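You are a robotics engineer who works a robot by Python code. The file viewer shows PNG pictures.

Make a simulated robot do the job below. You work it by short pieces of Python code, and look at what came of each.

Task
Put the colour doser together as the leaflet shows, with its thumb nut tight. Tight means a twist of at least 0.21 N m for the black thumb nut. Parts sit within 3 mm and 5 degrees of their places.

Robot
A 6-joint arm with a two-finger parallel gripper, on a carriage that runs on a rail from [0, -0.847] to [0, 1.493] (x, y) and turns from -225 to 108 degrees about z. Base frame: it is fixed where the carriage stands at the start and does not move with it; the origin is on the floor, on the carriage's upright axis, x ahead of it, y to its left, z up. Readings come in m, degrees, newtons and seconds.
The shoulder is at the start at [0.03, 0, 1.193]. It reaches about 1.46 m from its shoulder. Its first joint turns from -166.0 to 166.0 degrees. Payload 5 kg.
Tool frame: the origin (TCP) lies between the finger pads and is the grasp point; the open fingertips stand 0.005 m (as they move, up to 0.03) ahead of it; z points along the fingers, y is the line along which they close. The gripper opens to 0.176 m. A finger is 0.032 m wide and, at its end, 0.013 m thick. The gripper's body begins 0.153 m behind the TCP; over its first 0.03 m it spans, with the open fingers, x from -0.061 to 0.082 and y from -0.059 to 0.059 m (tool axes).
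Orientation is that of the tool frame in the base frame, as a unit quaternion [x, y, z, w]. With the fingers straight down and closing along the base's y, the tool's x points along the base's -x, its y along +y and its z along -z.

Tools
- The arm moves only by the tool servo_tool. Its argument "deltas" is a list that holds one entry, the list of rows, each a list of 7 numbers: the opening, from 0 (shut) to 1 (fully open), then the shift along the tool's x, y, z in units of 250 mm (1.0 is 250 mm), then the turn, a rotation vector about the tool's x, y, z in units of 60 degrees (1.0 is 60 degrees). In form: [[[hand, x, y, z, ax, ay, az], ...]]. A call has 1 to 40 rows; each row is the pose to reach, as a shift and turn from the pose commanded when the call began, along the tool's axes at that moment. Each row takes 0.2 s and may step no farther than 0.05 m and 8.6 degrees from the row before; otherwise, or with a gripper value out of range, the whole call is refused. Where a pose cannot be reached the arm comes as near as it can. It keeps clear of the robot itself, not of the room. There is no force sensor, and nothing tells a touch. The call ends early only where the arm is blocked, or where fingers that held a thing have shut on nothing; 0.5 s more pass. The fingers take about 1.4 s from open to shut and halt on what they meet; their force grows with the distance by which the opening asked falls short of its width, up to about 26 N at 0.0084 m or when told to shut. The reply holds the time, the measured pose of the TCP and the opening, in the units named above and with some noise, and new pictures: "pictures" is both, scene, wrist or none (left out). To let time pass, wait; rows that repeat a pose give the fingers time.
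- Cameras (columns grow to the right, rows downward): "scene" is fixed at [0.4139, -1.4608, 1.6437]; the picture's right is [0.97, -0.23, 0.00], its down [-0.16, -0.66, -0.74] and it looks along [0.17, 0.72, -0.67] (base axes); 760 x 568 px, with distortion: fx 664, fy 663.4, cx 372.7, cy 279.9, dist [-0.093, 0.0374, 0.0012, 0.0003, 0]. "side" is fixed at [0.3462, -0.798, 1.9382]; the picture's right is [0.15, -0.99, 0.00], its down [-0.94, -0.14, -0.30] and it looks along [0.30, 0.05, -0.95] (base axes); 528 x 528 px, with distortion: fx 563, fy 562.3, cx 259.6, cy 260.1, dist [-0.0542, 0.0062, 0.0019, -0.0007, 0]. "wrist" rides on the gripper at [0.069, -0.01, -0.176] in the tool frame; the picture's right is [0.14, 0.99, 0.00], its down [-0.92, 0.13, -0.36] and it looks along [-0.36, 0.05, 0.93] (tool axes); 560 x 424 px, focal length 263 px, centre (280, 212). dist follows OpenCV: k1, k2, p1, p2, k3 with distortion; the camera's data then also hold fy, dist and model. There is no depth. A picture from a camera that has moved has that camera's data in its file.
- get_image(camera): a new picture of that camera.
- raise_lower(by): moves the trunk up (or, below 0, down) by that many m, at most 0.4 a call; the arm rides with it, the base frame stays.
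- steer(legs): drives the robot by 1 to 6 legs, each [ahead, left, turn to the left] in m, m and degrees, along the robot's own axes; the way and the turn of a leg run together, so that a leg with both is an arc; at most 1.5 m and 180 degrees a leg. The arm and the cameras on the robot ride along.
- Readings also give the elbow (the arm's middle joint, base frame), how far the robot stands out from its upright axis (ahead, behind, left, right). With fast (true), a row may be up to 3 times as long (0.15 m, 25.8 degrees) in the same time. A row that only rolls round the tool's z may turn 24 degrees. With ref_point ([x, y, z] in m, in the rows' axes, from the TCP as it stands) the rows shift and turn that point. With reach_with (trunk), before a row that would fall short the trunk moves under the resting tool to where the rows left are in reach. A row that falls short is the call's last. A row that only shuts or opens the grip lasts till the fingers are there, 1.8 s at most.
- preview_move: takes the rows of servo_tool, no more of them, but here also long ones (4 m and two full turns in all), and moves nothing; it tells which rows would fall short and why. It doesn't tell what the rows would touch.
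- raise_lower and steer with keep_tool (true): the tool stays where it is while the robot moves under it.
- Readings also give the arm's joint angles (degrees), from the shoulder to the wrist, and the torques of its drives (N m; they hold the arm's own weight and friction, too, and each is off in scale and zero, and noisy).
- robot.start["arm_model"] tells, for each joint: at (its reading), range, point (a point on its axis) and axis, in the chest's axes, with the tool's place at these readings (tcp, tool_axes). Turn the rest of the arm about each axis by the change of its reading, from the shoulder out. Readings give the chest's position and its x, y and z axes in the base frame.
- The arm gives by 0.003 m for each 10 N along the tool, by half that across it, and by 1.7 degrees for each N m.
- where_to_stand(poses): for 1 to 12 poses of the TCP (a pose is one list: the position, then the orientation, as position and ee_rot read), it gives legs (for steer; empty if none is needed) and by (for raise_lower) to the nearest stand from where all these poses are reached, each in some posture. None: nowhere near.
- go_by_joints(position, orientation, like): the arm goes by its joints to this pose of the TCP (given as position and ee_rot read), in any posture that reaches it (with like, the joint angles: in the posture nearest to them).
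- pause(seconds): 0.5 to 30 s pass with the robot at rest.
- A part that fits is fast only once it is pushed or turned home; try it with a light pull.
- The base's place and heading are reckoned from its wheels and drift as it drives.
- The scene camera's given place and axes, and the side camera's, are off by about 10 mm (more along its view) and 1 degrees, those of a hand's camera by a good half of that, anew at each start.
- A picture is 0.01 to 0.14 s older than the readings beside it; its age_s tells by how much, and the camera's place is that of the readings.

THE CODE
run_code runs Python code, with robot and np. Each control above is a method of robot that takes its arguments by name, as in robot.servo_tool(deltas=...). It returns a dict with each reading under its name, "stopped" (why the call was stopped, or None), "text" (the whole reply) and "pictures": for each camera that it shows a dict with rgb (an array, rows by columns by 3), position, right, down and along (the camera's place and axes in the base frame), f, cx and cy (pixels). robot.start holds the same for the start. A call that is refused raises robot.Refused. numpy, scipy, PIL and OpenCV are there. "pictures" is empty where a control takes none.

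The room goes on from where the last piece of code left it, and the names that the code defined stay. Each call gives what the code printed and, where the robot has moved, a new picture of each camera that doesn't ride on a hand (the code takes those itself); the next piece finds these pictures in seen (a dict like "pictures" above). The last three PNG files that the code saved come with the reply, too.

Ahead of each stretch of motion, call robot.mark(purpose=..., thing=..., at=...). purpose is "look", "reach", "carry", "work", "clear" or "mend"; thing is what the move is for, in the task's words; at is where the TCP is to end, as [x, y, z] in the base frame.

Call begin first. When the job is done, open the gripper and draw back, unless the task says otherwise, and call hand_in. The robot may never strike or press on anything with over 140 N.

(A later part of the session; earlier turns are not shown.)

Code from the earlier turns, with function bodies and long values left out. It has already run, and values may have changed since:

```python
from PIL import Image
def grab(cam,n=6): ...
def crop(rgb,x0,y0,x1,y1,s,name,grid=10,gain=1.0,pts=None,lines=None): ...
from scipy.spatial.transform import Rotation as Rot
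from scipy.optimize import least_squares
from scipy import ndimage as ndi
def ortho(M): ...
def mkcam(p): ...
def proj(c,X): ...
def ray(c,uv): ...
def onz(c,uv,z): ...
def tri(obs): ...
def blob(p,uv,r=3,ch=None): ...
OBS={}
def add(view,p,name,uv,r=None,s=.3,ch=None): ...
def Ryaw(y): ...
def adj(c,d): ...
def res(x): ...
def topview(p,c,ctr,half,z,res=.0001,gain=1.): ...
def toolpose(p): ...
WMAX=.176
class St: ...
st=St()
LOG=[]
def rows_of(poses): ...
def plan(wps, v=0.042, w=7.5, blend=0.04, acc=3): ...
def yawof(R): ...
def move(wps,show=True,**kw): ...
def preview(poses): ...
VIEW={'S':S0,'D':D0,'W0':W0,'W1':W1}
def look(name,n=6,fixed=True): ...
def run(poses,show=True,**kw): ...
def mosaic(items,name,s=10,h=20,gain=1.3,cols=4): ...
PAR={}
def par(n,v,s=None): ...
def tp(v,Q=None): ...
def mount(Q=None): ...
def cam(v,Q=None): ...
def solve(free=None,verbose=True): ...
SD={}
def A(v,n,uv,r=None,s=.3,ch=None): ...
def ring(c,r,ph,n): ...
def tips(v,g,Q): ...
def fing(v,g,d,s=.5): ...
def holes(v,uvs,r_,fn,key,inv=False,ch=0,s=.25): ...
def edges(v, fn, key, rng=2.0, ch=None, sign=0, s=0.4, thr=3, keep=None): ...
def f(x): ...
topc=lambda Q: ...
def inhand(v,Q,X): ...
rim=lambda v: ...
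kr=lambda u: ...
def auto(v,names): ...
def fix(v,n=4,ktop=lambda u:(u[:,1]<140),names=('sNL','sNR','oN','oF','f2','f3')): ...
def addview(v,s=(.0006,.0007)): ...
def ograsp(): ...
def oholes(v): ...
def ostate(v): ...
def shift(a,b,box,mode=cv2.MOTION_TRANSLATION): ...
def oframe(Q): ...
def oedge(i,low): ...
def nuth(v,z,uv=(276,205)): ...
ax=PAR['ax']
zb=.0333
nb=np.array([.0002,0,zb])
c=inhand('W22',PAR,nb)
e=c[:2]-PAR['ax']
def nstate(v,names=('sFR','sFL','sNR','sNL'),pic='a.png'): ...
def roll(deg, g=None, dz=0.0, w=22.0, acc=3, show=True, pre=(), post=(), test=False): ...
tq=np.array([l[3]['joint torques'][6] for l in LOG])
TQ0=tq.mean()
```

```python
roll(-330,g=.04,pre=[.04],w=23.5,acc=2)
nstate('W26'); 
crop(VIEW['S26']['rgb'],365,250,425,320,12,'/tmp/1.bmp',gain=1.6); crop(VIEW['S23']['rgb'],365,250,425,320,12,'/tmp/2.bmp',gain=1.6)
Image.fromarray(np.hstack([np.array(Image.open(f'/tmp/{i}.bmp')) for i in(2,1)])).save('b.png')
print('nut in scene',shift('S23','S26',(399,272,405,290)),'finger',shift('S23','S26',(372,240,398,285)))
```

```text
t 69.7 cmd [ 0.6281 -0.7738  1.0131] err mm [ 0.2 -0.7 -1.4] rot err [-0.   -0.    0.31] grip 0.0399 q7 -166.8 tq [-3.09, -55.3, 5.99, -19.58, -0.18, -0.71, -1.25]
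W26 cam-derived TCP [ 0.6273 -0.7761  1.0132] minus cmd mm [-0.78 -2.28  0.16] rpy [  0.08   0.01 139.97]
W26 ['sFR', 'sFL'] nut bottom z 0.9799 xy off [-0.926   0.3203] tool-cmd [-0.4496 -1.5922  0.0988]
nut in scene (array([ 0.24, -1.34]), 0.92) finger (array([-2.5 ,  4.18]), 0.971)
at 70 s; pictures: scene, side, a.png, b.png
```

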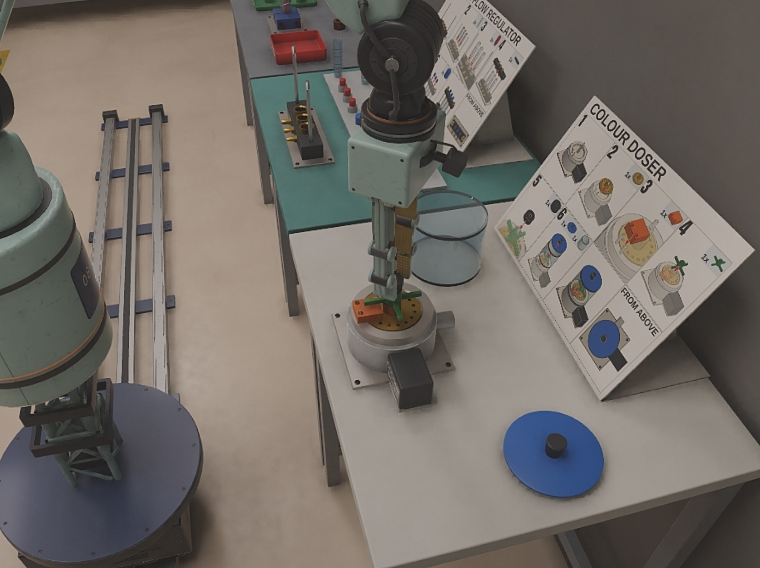

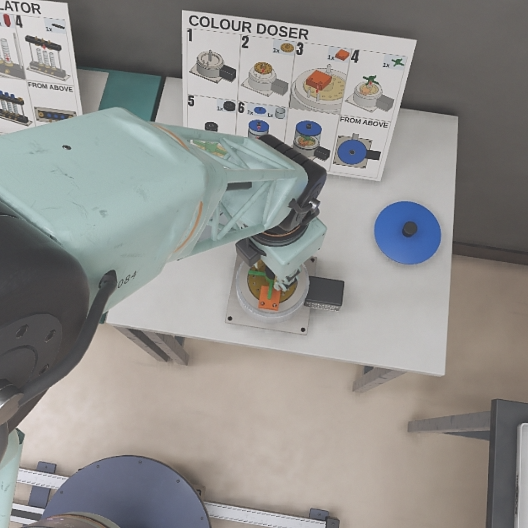

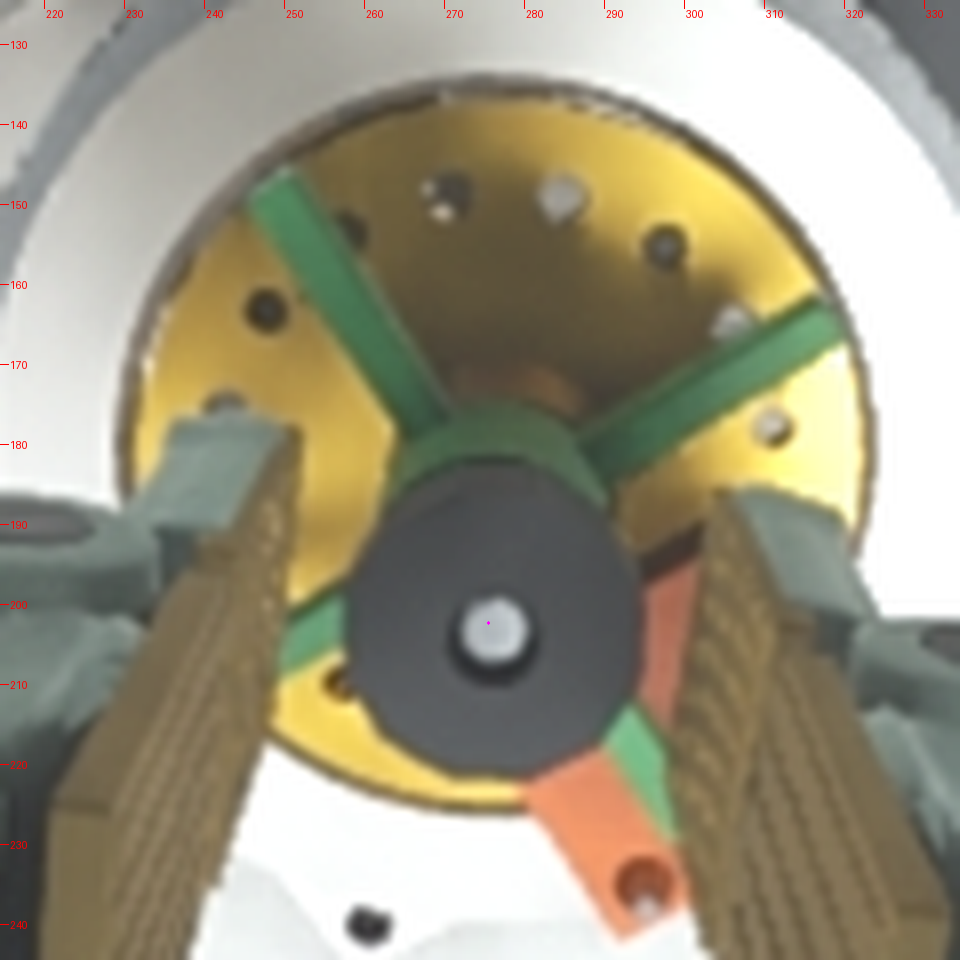

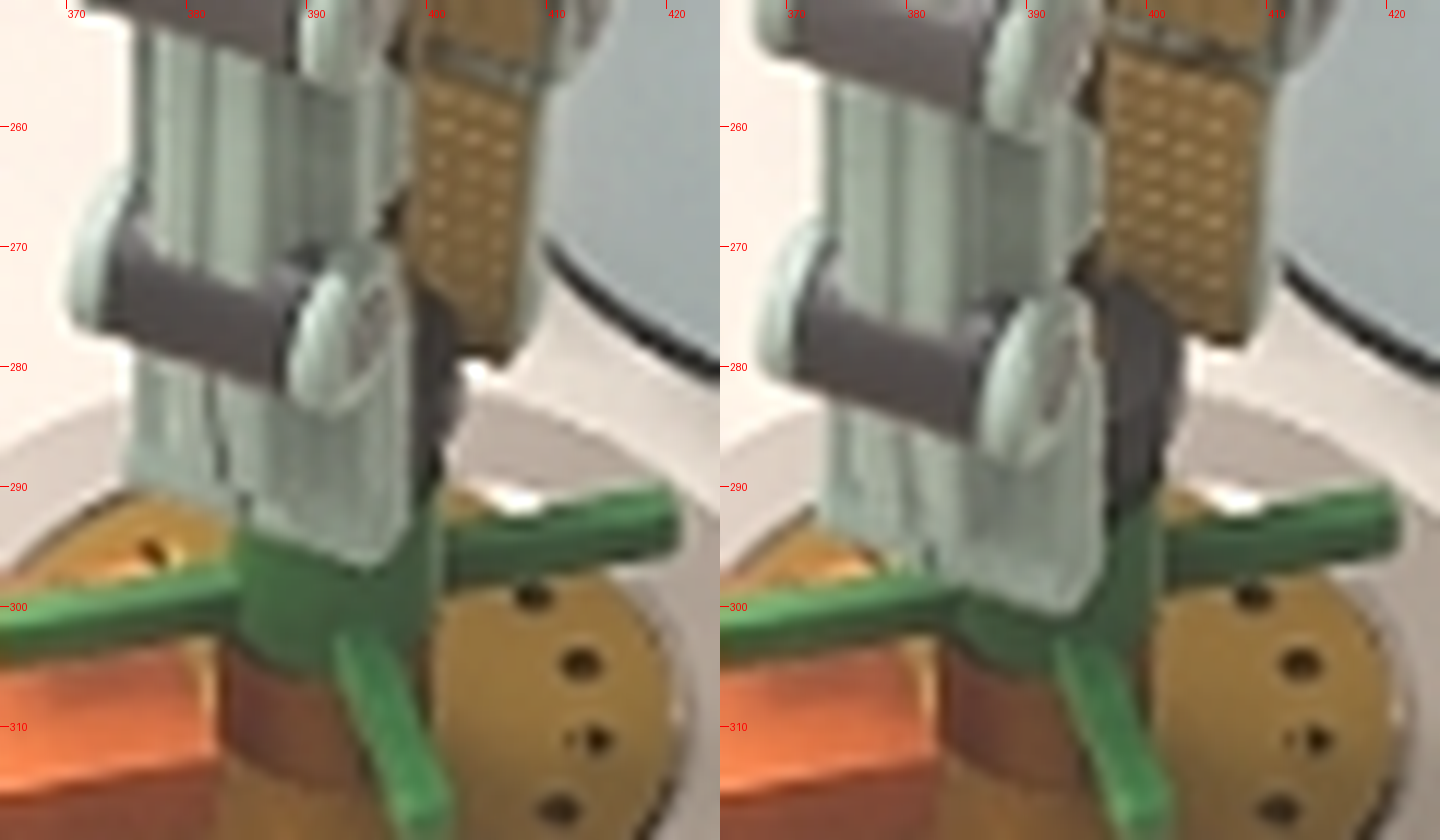

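```python
def prof(v,lo=175,hi=230):
    g=VIEW[v]['f32'].mean(2); t=np.arange(lo,hi,.05); u0=proj(cam(v),PAR['tip'])[0]+.4
    pr=np.mean([ndi.map_coordinates(g,[t+.14*k,u0+k-.14*(t-203)],order=3) for k in(-1,-.5,0,.5,1)],0); d=np.gradient(pr,t)
    from scipy.signal import find_peaks
    pk,_=find_peaks(abs(d),height=4); return [(round(t[i],2),int(d[i])) for i in pk]
for v in('W21','W22','W23','W24','W25','W26'): print(v,prof(v) if v!='W21' else '')
for v in('W23','W24','W25','W26'):
    edges(v,topc,'top',keep=lambda u:(u[:,1]<150)&((abs(u[:,0]-275)>24)|(v!='W24')),thr=10)
solve(verbose=False)
for v in('W22','W23','W24','W25','W26'): print(v,tp(v)[0],SD['e'+v][:3],'tip pred',proj(cam(v),PAR['tip']))
print(PAR['cW'],PAR['tip'],PAR['ax'])
ax=PAR['ax']
def nutring(z): return proj(cam('S'),ring([*ax,z],.0143,0,48))
for i,v in enumerate(('S23','S26')): crop(VIEW[v]['rgb'],380,262,415,305,20,f'/tmp/{i}.bmp',gain=1.8,grid=5,pts=np.r_[nutring(.9965),nutring(.9765)])
Image.fromarray(np.hstack([np.array(Image.open(f'/tmp/{i}.bmp')) for i in(0,1)])).save('b.png')
```

```text
W21 
W22 [(np.float64(178.5), -10), (np.float64(183.5), 8), (np.float64(187.4), -7), (np.float64(199.55), -7), (np.float64(201.45), 27), (np.float64(204.2), -16), (np.float64(210.55), 19), (np.float64(220.25), -10), (np.float64(222.3), 86), (np.float64(223.9), -11)]
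W23 [(np.float64(175.55), 5), (np.float64(181.75), -14), (np.float64(183.5), 11), (np.float64(187.35), -8), (np.float64(197.3), -6), (np.float64(199.4), 71), (np.float64(201.45), -4), (np.float64(205.05), 10), (np.float64(206.7), -76), (np.float64(208.85), 7), (np.float64(210.5), 21), (np.float64(220.2), -7), (np.float64(222.2), 59), (np.float64(224.3), -63), (np.float64(226.2), 79), (np.float64(227.85), -9)]
W24 [(np.float64(181.2), 5), (np.float64(182.8), -15), (np.float64(199.6), 7), (np.float64(206.5), -12), (np.float64(209.3), 14), (np.float64(210.7), -11), (np.float64(222.35), 10), (np.float64(224.55), 8), (np.float64(226.45), 14)]
W25 [(np.float64(181.45), -15), (np.float64(182.9), 8), (np.float64(197.3), -9), (np.float64(199.35), 90), (np.float64(201.05), -8), (np.float64(205.05), 8), (np.float64(207.0), -80), (np.float64(210.35), 26), (np.float64(222.3), 22)]
W26 [(np.float64(175.55), 4), (np.float64(181.45), -18), (np.float64(182.8), 10), (np.float64(197.4), -4), (np.float64(199.5), 48), (np.float64(204.9), 5), (np.float64(206.9), -54), (np.float64(210.25), 20), (np.float64(220.15), -5), (np.float64(222.25), 47), (np.float64(224.55), -62), (np.float64(226.5), 82)]
W22 [ 0.6285 -0.7763  1.0281] [0.0003 0.0003 0.0005] tip pred [275.801  197.7354]
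W23 [ 0.6284 -0.7762  1.0162] [0.0003 0.0002 0.0005] tip pred [275.6458 202.3308]
W24 [ 0.6289 -0.7755  1.0153] [0.0002 0.0002 0.0005] tip pred [275.4553 202.6144]
W25 [ 0.6281 -0.7764  1.014 ] [0.0003 0.0002 0.0005] tip pred [275.555  202.8767]
W26 [ 0.6278 -0.7754  1.013 ] [0.0003 0.0002 0.0005] tip pred [276.0994 202.653 ]
[ 0.0033 -0.0003  0.004  -0.0023  0.0041 -0.0005] [ 0.6286 -0.776   0.992 ] [ 0.6286 -0.7761]
at 70 s; pictures: b.png
```

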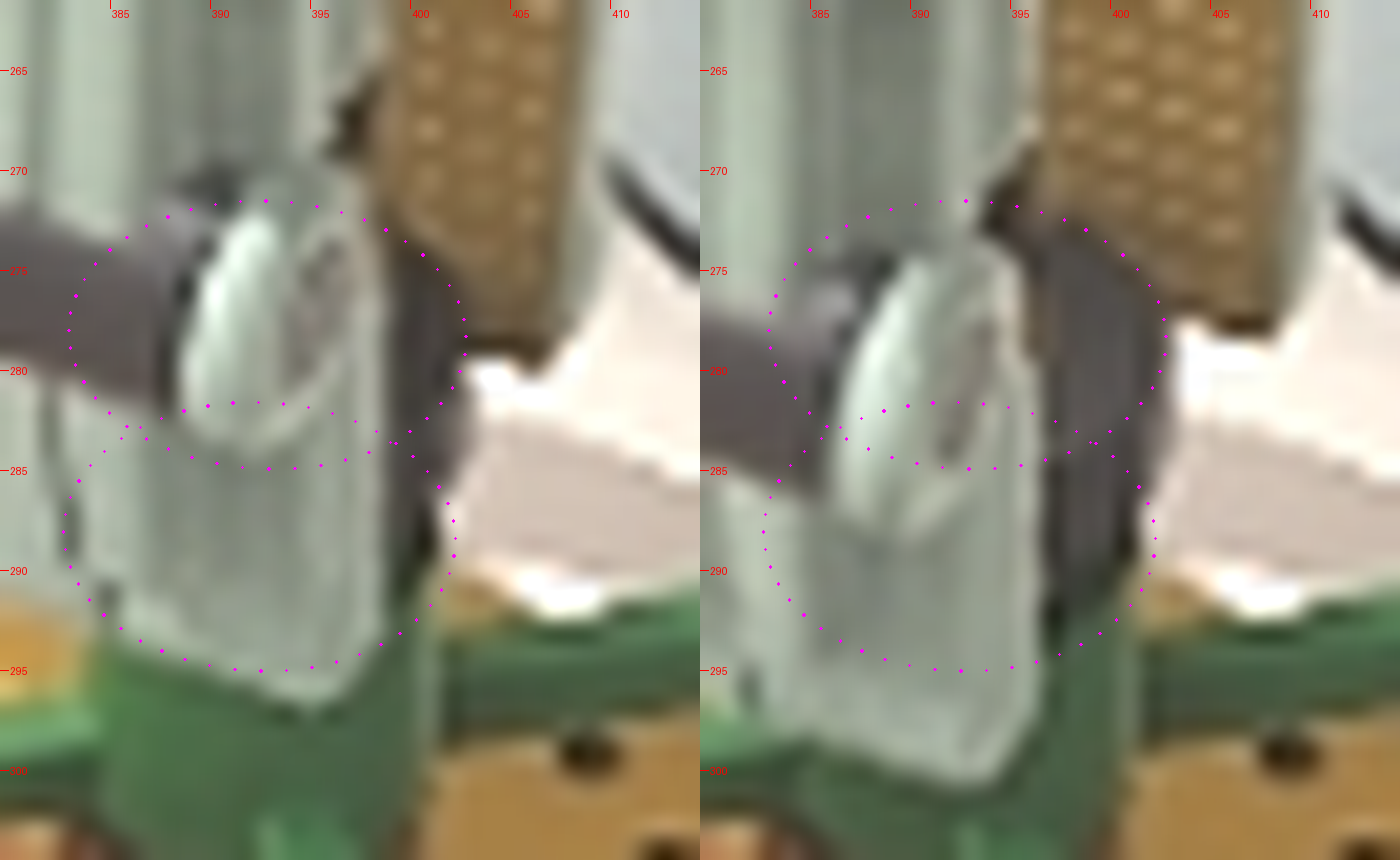

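```python
try:
    roll(330,g=0.,pre=[0.],dz=.0025,w=23,acc=2)
except robot.Refused as e:
    print('refused',e)
else:
    nstate('W27'); edges('W27',topc,'top',keep=lambda u:(u[:,1]<150),thr=10); solve(['eW27'],False); print(tp('W27')[0],tp('W25')[0],[(float(a),b) for a,b in prof('W27')])
    print('finger',shift('S25','S27',(384,240,408,290)))
```

```text
t 74.6 cmd [ 0.6281 -0.7738  1.0106] err mm [-0.1 -1.6 -0.1] rot err [ 0.02  0.23 -0.48] grip 0.0297 q7 163.8 tq [-6.28, -54.92, 4.9, -17.36, -0.03, -1.05, -1.85]
W27 cam-derived TCP [ 0.6284 -0.778   1.0116] minus cmd mm [ 0.34 -4.2   1.04] rpy [  0.11  -0.22 169.3 ]
W27 ['sFR', 'sFL'] nut bottom z 0.9783 xy off [-0.3169 -0.2392] tool-cmd [ 0.1419 -2.4728  1.0566]
[ 0.6282 -0.7762  1.0115] [ 0.6281 -0.7764  1.014 ] [(182.4, -15), (183.8, 7), (198.35, -6), (200.5, 81), (202.8, -5), (206.1, 6), (208.4, -76), (210.8, 25), (222.65, 20)]
finger (array([-0.06,  1.97]), 0.967)
at 75 s; pictures: scene, side, a.png
```

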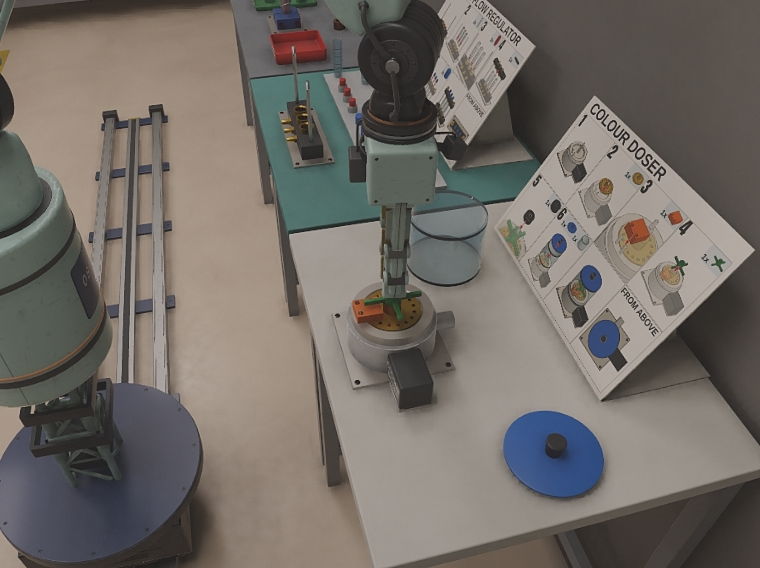

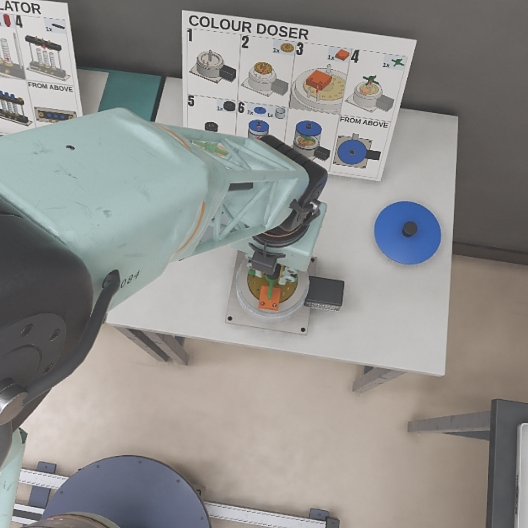

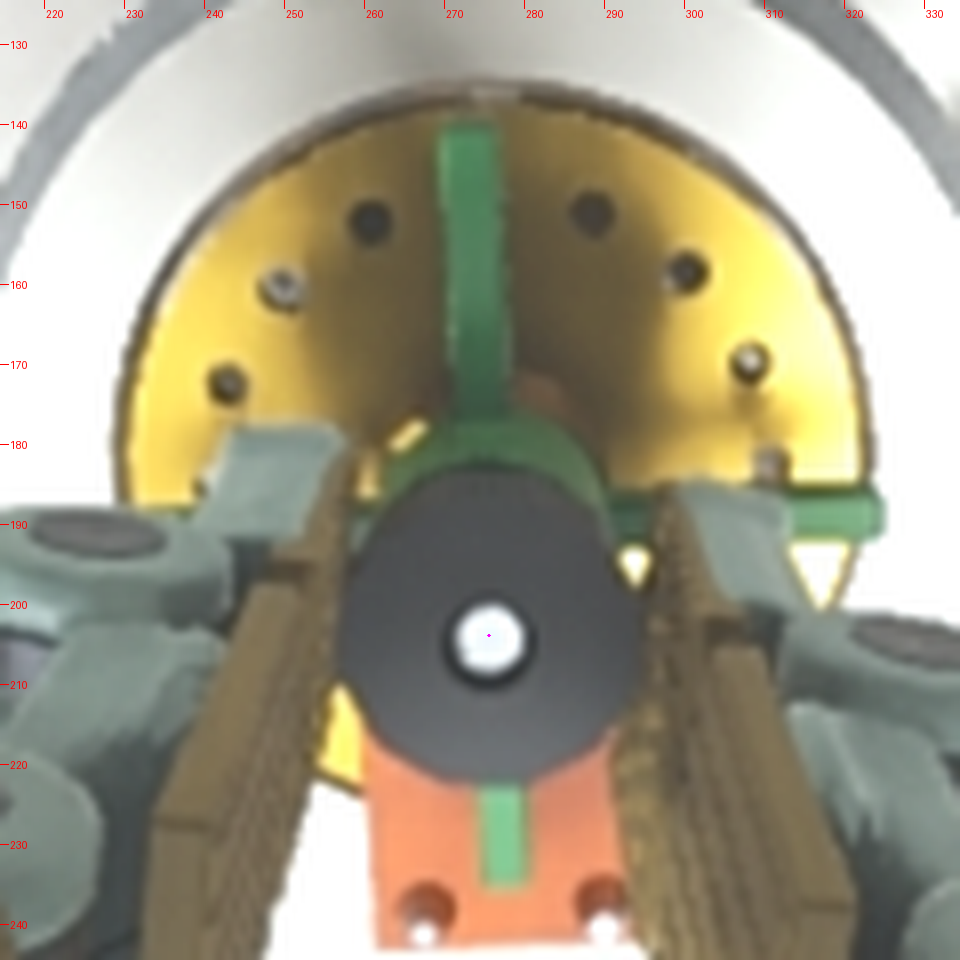

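```python
def nutphase(v,z=.9937):
    # turn of the 12-gon (base frame) from the far half of its outline
    c=cam(v); ctr=onz(c,np.array([275.6,205.1]),z); P,R=tp(v); a0=np.arctan2(-R[1,0],-R[0,0]); a=a0+np.radians(np.arange(-62,62.1,1)); rr=np.arange(.0125,.0165,.00003)
    X=ctr+np.stack([np.outer(np.cos(a),rr),np.outer(np.sin(a),rr),np.zeros((len(a),len(rr)))],-1); uv=proj(c,X)
    g=ndi.map_coordinates(VIEW[v]['f32'].mean(2),[uv[...,1],uv[...,0]],order=3); r_=rr[np.gradient(g,axis=1).argmax(1)]
    M=np.stack([np.ones_like(a),np.cos(a),np.sin(a),np.cos(12*a),np.sin(12*a)],1); k=least_squares(lambda k:(M@k-r_*1e3),[14,0,0,0,0],loss='soft_l1',f_scale=.1).x
    return round(float(np.degrees(np.arctan2(k[4],k[3]))/12%30),1),round(float(np.hypot(k[3],k[4])),2)
print([(v,nutphase(v,z)) for v,z in(('W23',.998),('W25',.996),('W26',.996),('W27',.9937))])
roll(4,w=1.5,acc=1)
nstate('W28'); print(nutphase('W28'),'torque',st.last['joint torques'][6]-TQ0)
Image.fromarray(np.hstack([topview(VIEW[v],cam(v),PAR['ax'],.02,z,.0001,1.5) for v,z in(('W25',.996),('W26',.996),('W27',.9937),('W28',.9937))])).save('b.png')
```

```text
[('W23', (7.4, 0.17)), ('W25', (11.3, 0.18)), ('W26', (12.5, 0.18)), ('W27', (9.2, 0.18))]
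t 75.4 cmd [ 0.6281 -0.7738  1.0106] err mm [-0.2 -1.5 -0.2] rot err [ 0.    0.   -0.18] grip 0.0297 q7 167.9 tq [-5.36, -55.88, 3.37, -17.45, -0.21, -0.36, -1.51]
W28 cam-derived TCP [ 0.6281 -0.7774  1.0129] minus cmd mm [ 0.05 -3.66  2.39] rpy [  0.2    0.   165.33]
W28 ['sFR', 'sFL'] nut bottom z 0.9793 xy off [-0.6968 -0.1115] tool-cmd [-0.3403 -2.2559  2.0101]
(6.5, 0.19) torque -0.30321428571428566
at 75 s; pictures: scene, side, a.png, b.png
```

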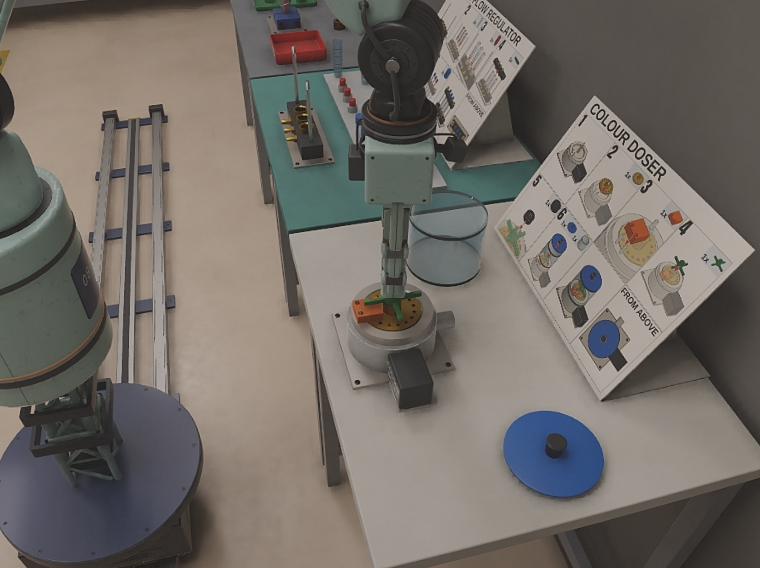

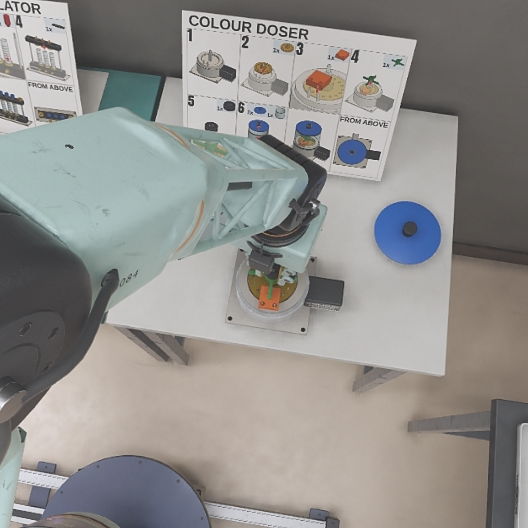

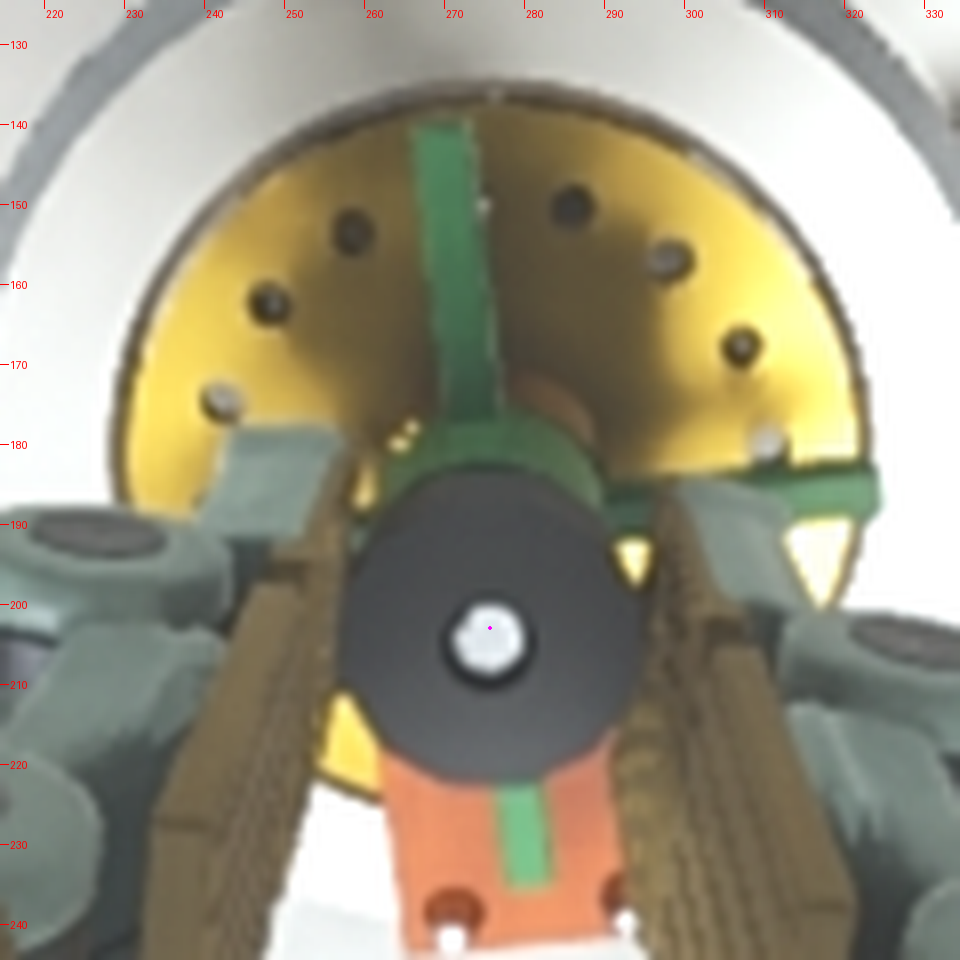

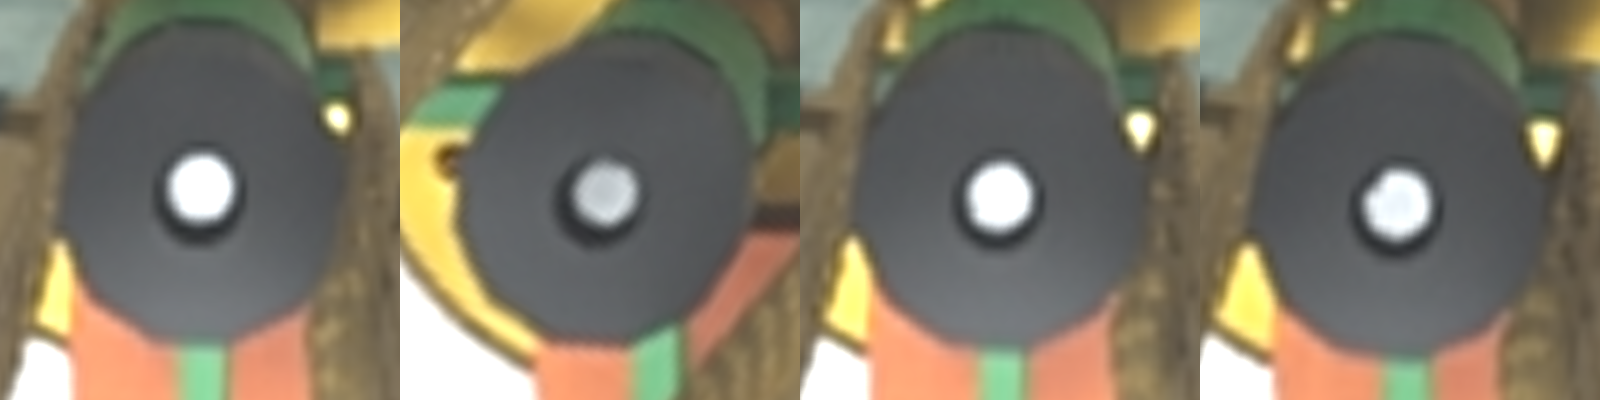

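```python
roll(-275.8,g=.04,pre=[.04],w=23.5,acc=2)
nstate('W29'); print(nutphase('W29'),[(float(a),b) for a,b in prof('W29')])
crop(VIEW['S29']['rgb'],375,262,410,310,20,'/tmp/0.bmp',gain=1.8,grid=5); crop(VIEW['S29']['rgb'],375,262,410,310,20,'/tmp/1.bmp',gain=1.8,grid=5,pts=np.r_[nutring(.9937),nutring(.9783)])
Image.fromarray(np.hstack([np.array(Image.open(f'/tmp/{i}.bmp')) for i in(0,1)])).save('b.png')
```

```text
t 79.5 cmd [ 0.6281 -0.7738  1.0106] err mm [-0.9 -3.6 -1. ] rot err [ 0.32 -0.02  0.47] grip 0.0395 q7 -109.2 tq [-4.47, -57.37, 5.37, -19.27, -0.53, -0.98, -1.22]
W29 cam-derived TCP [ 0.6276 -0.7749  1.0102] minus cmd mm [-0.52 -1.09 -0.34] rpy [ 0.16 -0.15 82.03]
W29 ['sFR', 'sNR'] nut bottom z 0.9777 xy off [-1.2189  0.5026] tool-cmd [-0.59   -1.6951  0.4359]
(8.0, 0.16) [(176.4, 7), (183.45, -11), (187.4, 10), (199.15, -6), (200.8, 37), (208.25, -48), (210.65, 18), (222.95, 34), (225.4, -37), (227.5, 72)]
at 79 s; pictures: scene, side, a.png, b.png
```

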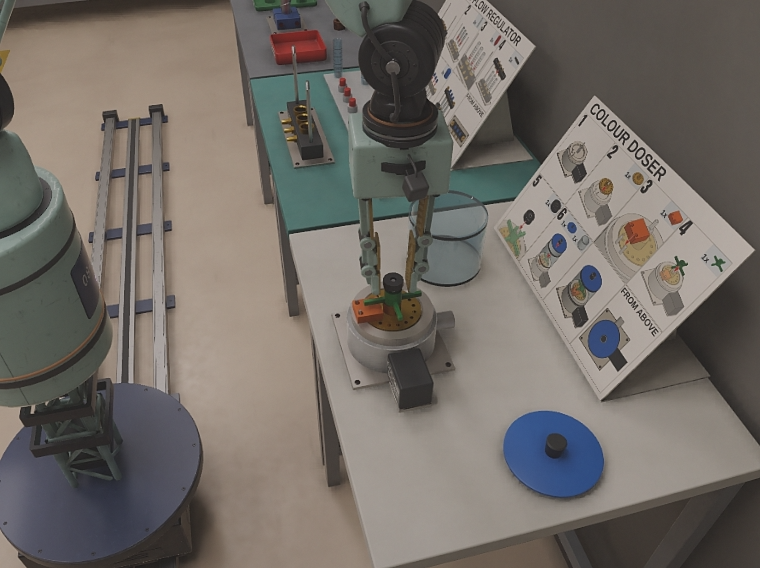

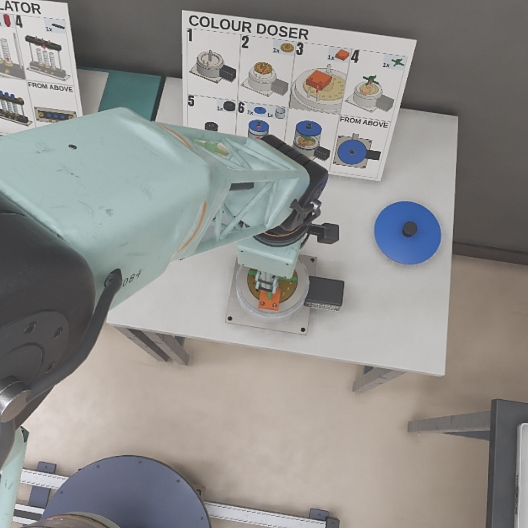

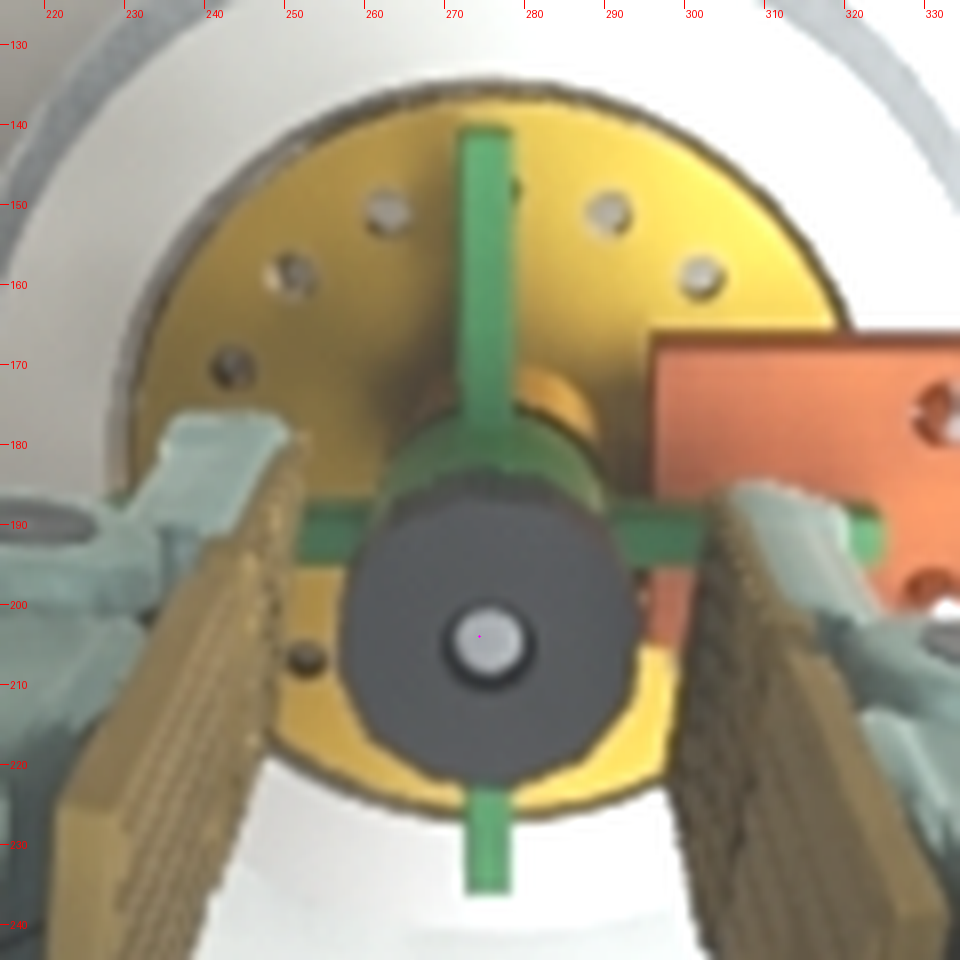

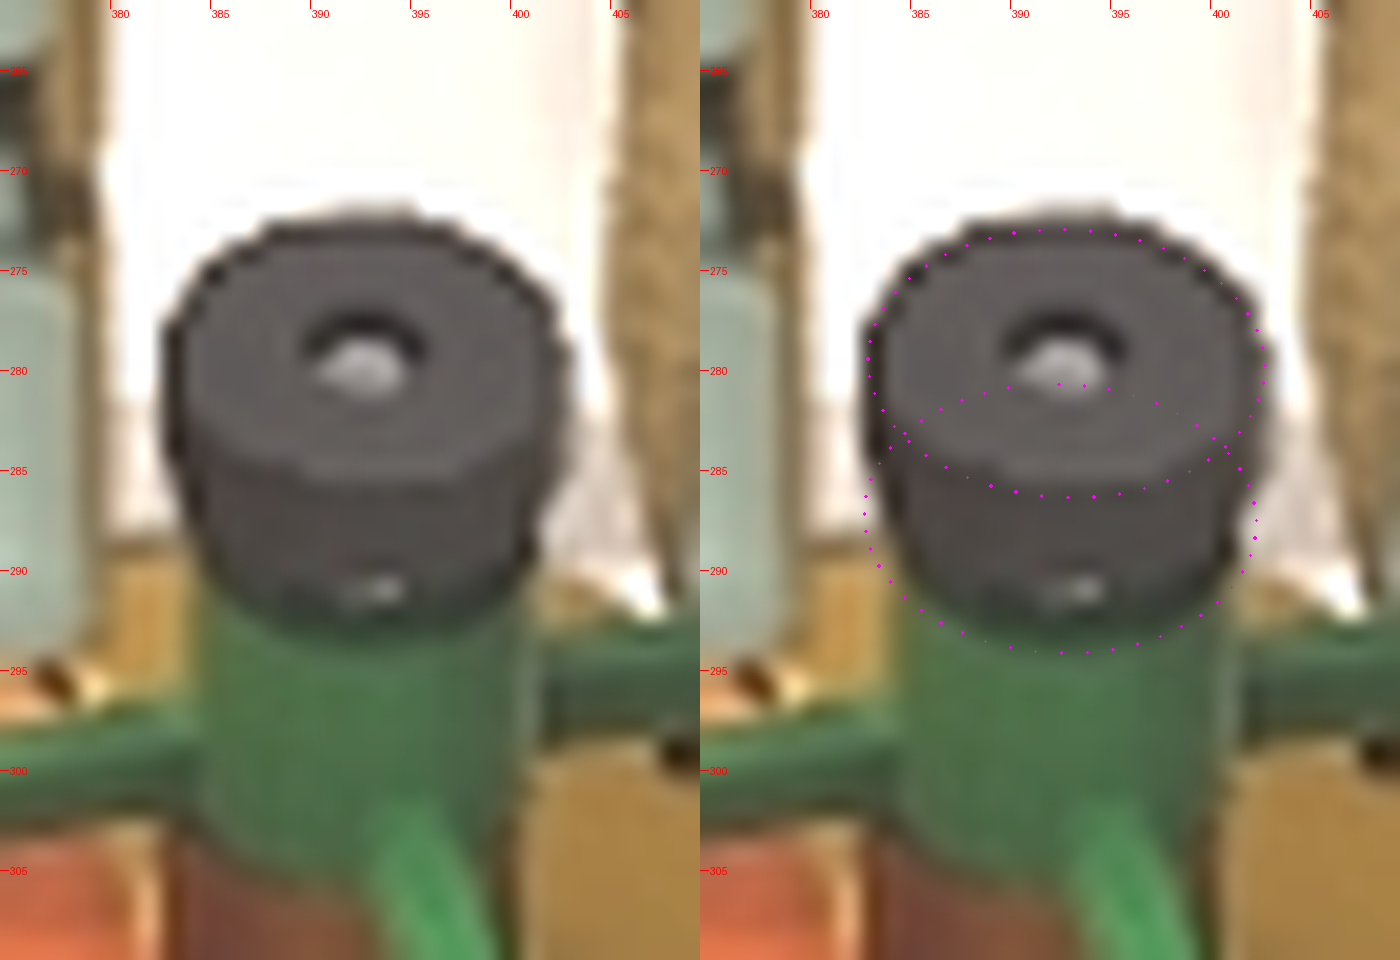

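```python
def twist(v):
    look(v,4,False); addview(v,(.001,.003)); c_=cam(v)
    ok=[n for n in('sFR','sFL','sNR','sNL') if (lambda u:u[1]<172 or (u[1]<186 and abs(u[0]-276)>45))(proj(c_,PAR[n]))]
    for n in ok: A(v,n,proj(c_,PAR[n]),6.5); A(v,n,OBS[(v,n)][0],5.8)
    solve(['e'+v],False); lag=(Rot.from_matrix(tp(v)[1])*st.R.inv()).as_rotvec(degrees=True)[2]; T_=st.last['joint torques'][6]-TQ0
    print('  ',v,'z',round(tp(v)[0][2],4),'lag deg',round(lag,2),'torque',round(T_,2),'nut phase',nutphase(v),'cmd yaw',round(yawof(st.R)[2],1),[(float(a),b) for a,b in prof(v,196,214) if abs(b)>10])
    return lag,T_
for i,(a,pre) in enumerate(((100,[0.]),(85,[]),(85,[]))):
    roll(a,g=0.,pre=pre,dz=.0006,w=16,acc=3)
    lag,T_=twist(f'W{30+i}')
    if T_>.25 or lag>.5 or st.last['stopped']: break
crop(VIEW[f'W{30+i}']['rgb'],215,125,335,245,8,'a.png',gain=1.4)
```

```text
t 82.2 cmd [ 0.6281 -0.7738  1.01  ] err mm [-0.2 -3.  -0.4] rot err [ 0.    0.   -0.14] grip 0.0299 q7 -8.6 tq [-4.09, -56.47, 3.43, -17.38, -0.27, 0.15, -1.24]
W30 cam-derived TCP [ 0.6293 -0.7741  1.0106] minus cmd mm [ 1.25 -0.32  0.62] rpy [  0.07   0.04 -18.56]
   W30 z 1.0105 lag deg -0.03 torque -0.03 nut phase (28.2, 0.15) cmd yaw -18.5 [(201.4, 18), (208.55, -19), (210.4, 12)]
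t 84.2 cmd [ 0.6281 -0.7738  1.0094] err mm [-0.4 -3.6  0.5] rot err [0.   0.   0.01] grip 0.0299 q7 76.4 tq [-7.56, -52.69, 5.54, -19.91, 0.54, -0.34, -1.27]
W31 cam-derived TCP [ 0.6297 -0.7786  1.0096] minus cmd mm [ 1.66 -4.79  0.26] rpy [  -0.02   -0.01 -103.55]
   W31 z 1.0104 lag deg 0.04 torque -0.06 nut phase (3.8, 0.15) cmd yaw -103.5 [(201.2, 74), (202.9, -11), (208.75, -82), (210.8, 18)]
t 86.2 cmd [ 0.6281 -0.7738  1.0088] err mm [-0.9 -1.7 -0.2] rot err [-0.11  0.12 -0.22] grip 0.0299 q7 161.9 tq [-4.88, -52.06, 5.59, -19.85, -0.13, -0.6, -1.21]
W32 cam-derived TCP [ 0.6287 -0.7775  1.0088] minus cmd mm [ 0.58 -3.7   0.09] rpy [  0.2   -0.08 171.46]
   W32 z 1.0092 lag deg -0.04 torque -0.0 nut phase (7.2, 0.14) cmd yaw 171.5 [(201.4, 91), (209.05, -86), (211.25, 27)]
at 86 s; pictures: scene, side, a.png
```

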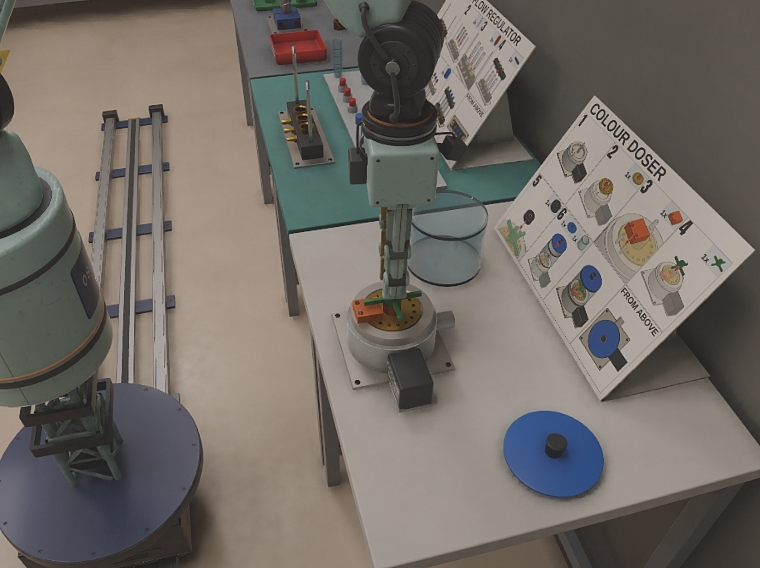

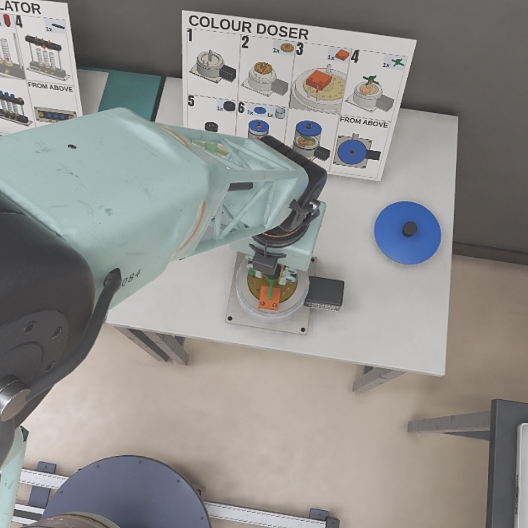

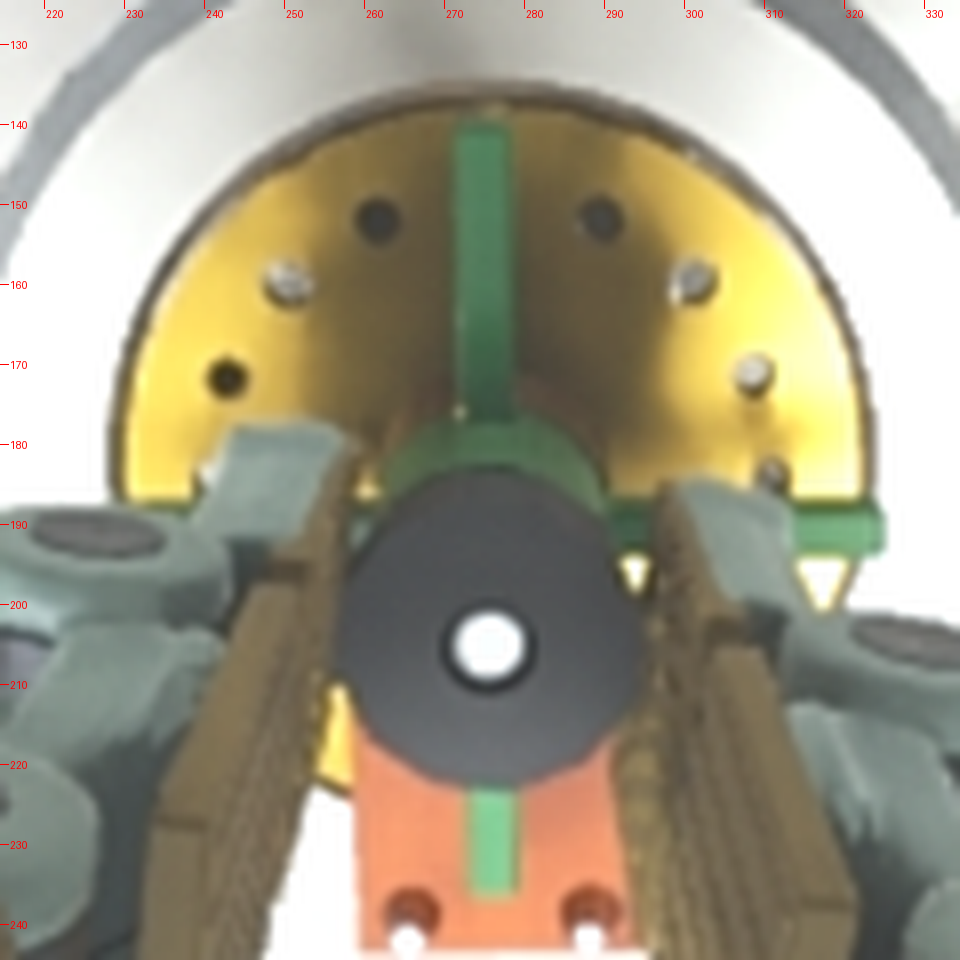

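```python
roll(-329.5,g=.04,pre=[.04],dz=-.0015,w=23.5,acc=2)
for i,(a,pre) in enumerate(((110,[0.]),(110,[]),(110,[]))):
    roll(a,g=0.,pre=pre,dz=.0004,w=17,acc=3)
    lag,T_=twist(f'W{33+i}')
    if T_>.25 or lag>.4 or st.last['stopped']: break
crop(VIEW[f'W{33+i}']['rgb'],215,125,335,245,8,'a.png',gain=1.4)
```

```text
t 91.0 cmd [ 0.6281 -0.7738  1.0103] err mm [-0.7 -1.7  0. ] rot err [-0.   -0.    0.36] grip 0.0396 q7 -168.2 tq [-4.75, -55.61, 5.04, -17.87, -0.41, -0.94, -0.97]
t 93.8 cmd [ 0.6281 -0.7738  1.0099] err mm [ 0.3 -3.2 -0.2] rot err [ 0.14 -0.08 -0.4 ] grip 0.0291 q7 -57.8 tq [-4.97, -56.03, 3.95, -17.73, -0.23, 0.24, -1.49]
W33 cam-derived TCP [ 0.6288 -0.7745  1.0109] minus cmd mm [ 0.71 -0.69  1.06] rpy [ 0.13 -0.07 30.66]
   W33 z 1.0104 lag deg -0.25 torque -0.28 nut phase (18.3, 0.19) cmd yaw 31.0 [(200.65, 30), (208.25, -26)]
t 96.0 cmd [ 0.6281 -0.7738  1.0095] err mm [-0.4 -3.3  0.9] rot err [-0.09  0.07 -0.13] grip 0.0291 q7 52.3 tq [-8.93, -56.21, 5.52, -17.45, -0.18, -0.11, -1.05]
W34 cam-derived TCP [ 0.6298 -0.7765  1.0097] minus cmd mm [ 1.69 -2.69  0.27] rpy [  0.05  -0.01 -79.07]
   W34 z 1.0105 lag deg -0.16 torque 0.16 nut phase (27.5, 0.16) cmd yaw -79.0 [(201.35, 29), (208.6, -27)]
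t 98.3 cmd [ 0.6281 -0.7738  1.0091] err mm [-1.  -3.1 -0.1] rot err [ 0.01  0.11 -0.18] grip 0.0287 q7 162.3 tq [-7.22, -56.12, 5.19, -19.7, 0.22, -0.05, -1.4]
W35 cam-derived TCP [ 0.6286 -0.777   1.0099] minus cmd mm [ 0.48 -3.19  0.81] rpy [  0.04  -0.04 170.77]
   W35 z 1.0097 lag deg -0.21 torque -0.19 nut phase (4.9, 0.27) cmd yaw 171.0 [(199.35, -20), (201.3, 97), (202.9, -12), (207.1, 11), (209.1, -85), (211.0, 21)]
at 98 s; pictures: scene, side, a.png
```

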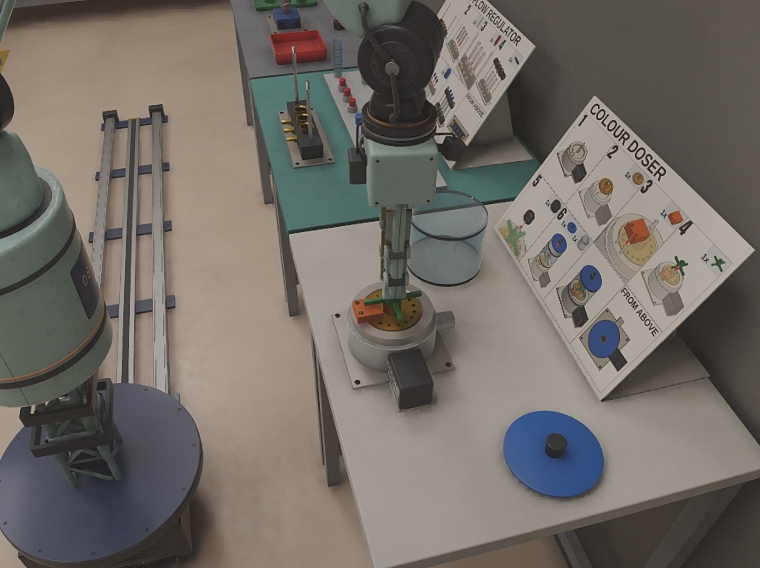

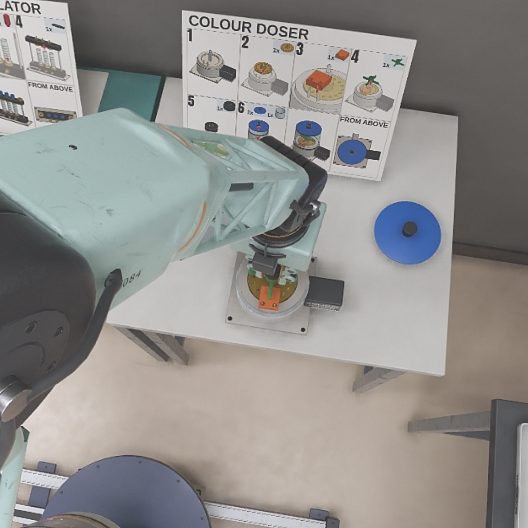

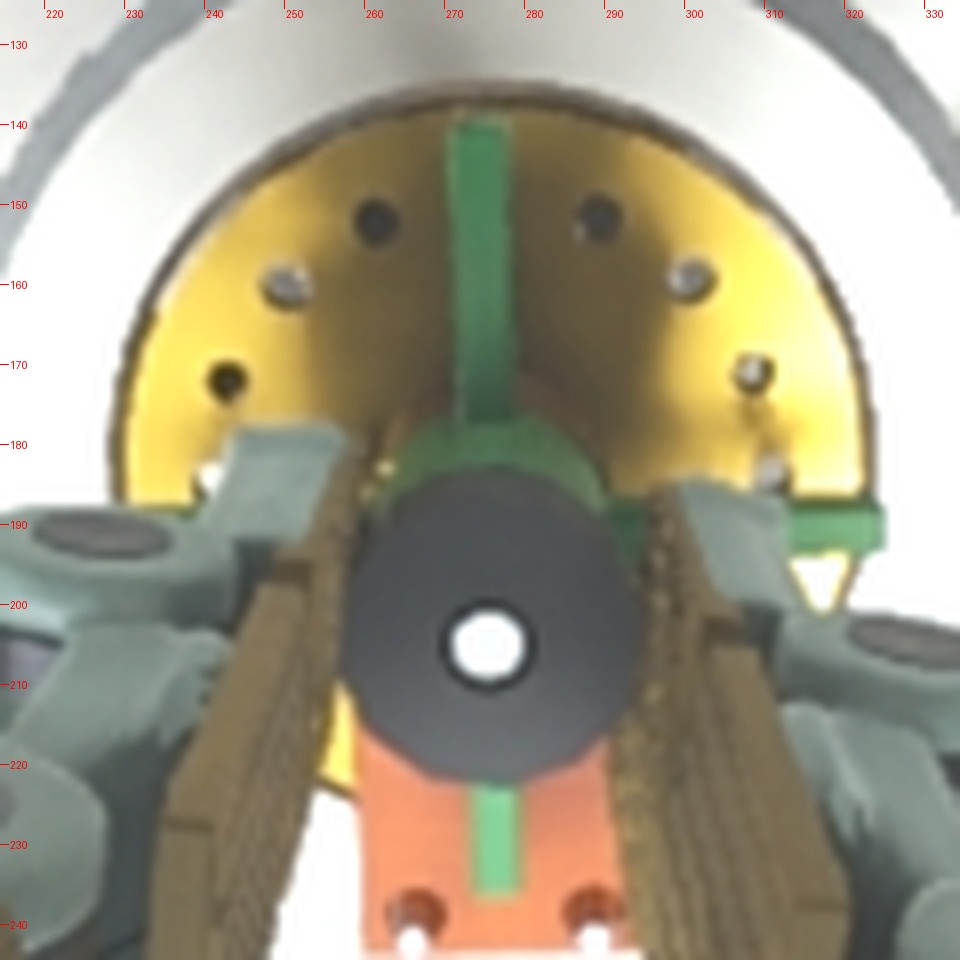

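```python
roll(-270,g=.04,pre=[.04],dz=-.0005,w=23.5,acc=2)
nstate('W36'); print(nutphase('W36'),[(float(a),b) for a,b in prof('W36')])
print('nut shift px',shift('S29','S36',(381,268,404,277)),shift('S29','S36',(384,289,402,297)))
for i,v in enumerate(('S29','S36')): crop(VIEW[v]['rgb'],375,262,410,310,20,f'/tmp/{i}.bmp',gain=1.8,grid=5)
Image.fromarray(np.hstack([np.array(Image.open(f'/tmp/{i}.bmp')) for i in(0,1)])).save('b.png')
```

```text
t 102.5 cmd [ 0.6281 -0.7738  1.0096] err mm [ 0.8 -1.5 -0.7] rot err [0.1  0.24 0.08] grip 0.0394 q7 -108.2 tq [-5.97, -55.01, 4.14, -17.9, -0.5, -0.46, -0.68]
W36 cam-derived TCP [ 0.6278 -0.7755  1.0101] minus cmd mm [-0.27 -1.75  0.53] rpy [ 0.26 -0.11 81.1 ]
W36 ['sFR', 'sNR'] nut bottom z 0.9773 xy off [-0.9947  0.3638] tool-cmd [-0.3089 -1.8259  1.004 ]
(6.5, 0.21) [(175.25, -8), (183.45, -9), (187.05, 6), (199.4, -20), (201.35, 66), (202.9, -7), (206.6, 4), (208.7, -56), (210.7, 19), (220.45, -4), (222.45, 40), (225.7, -39), (228.1, 61)]
nut shift px (array([-0.03,  1.18]), 0.99) (array([-0.05,  0.18]), 0.92)
at 103 s; pictures: scene, side, a.png, b.png
```

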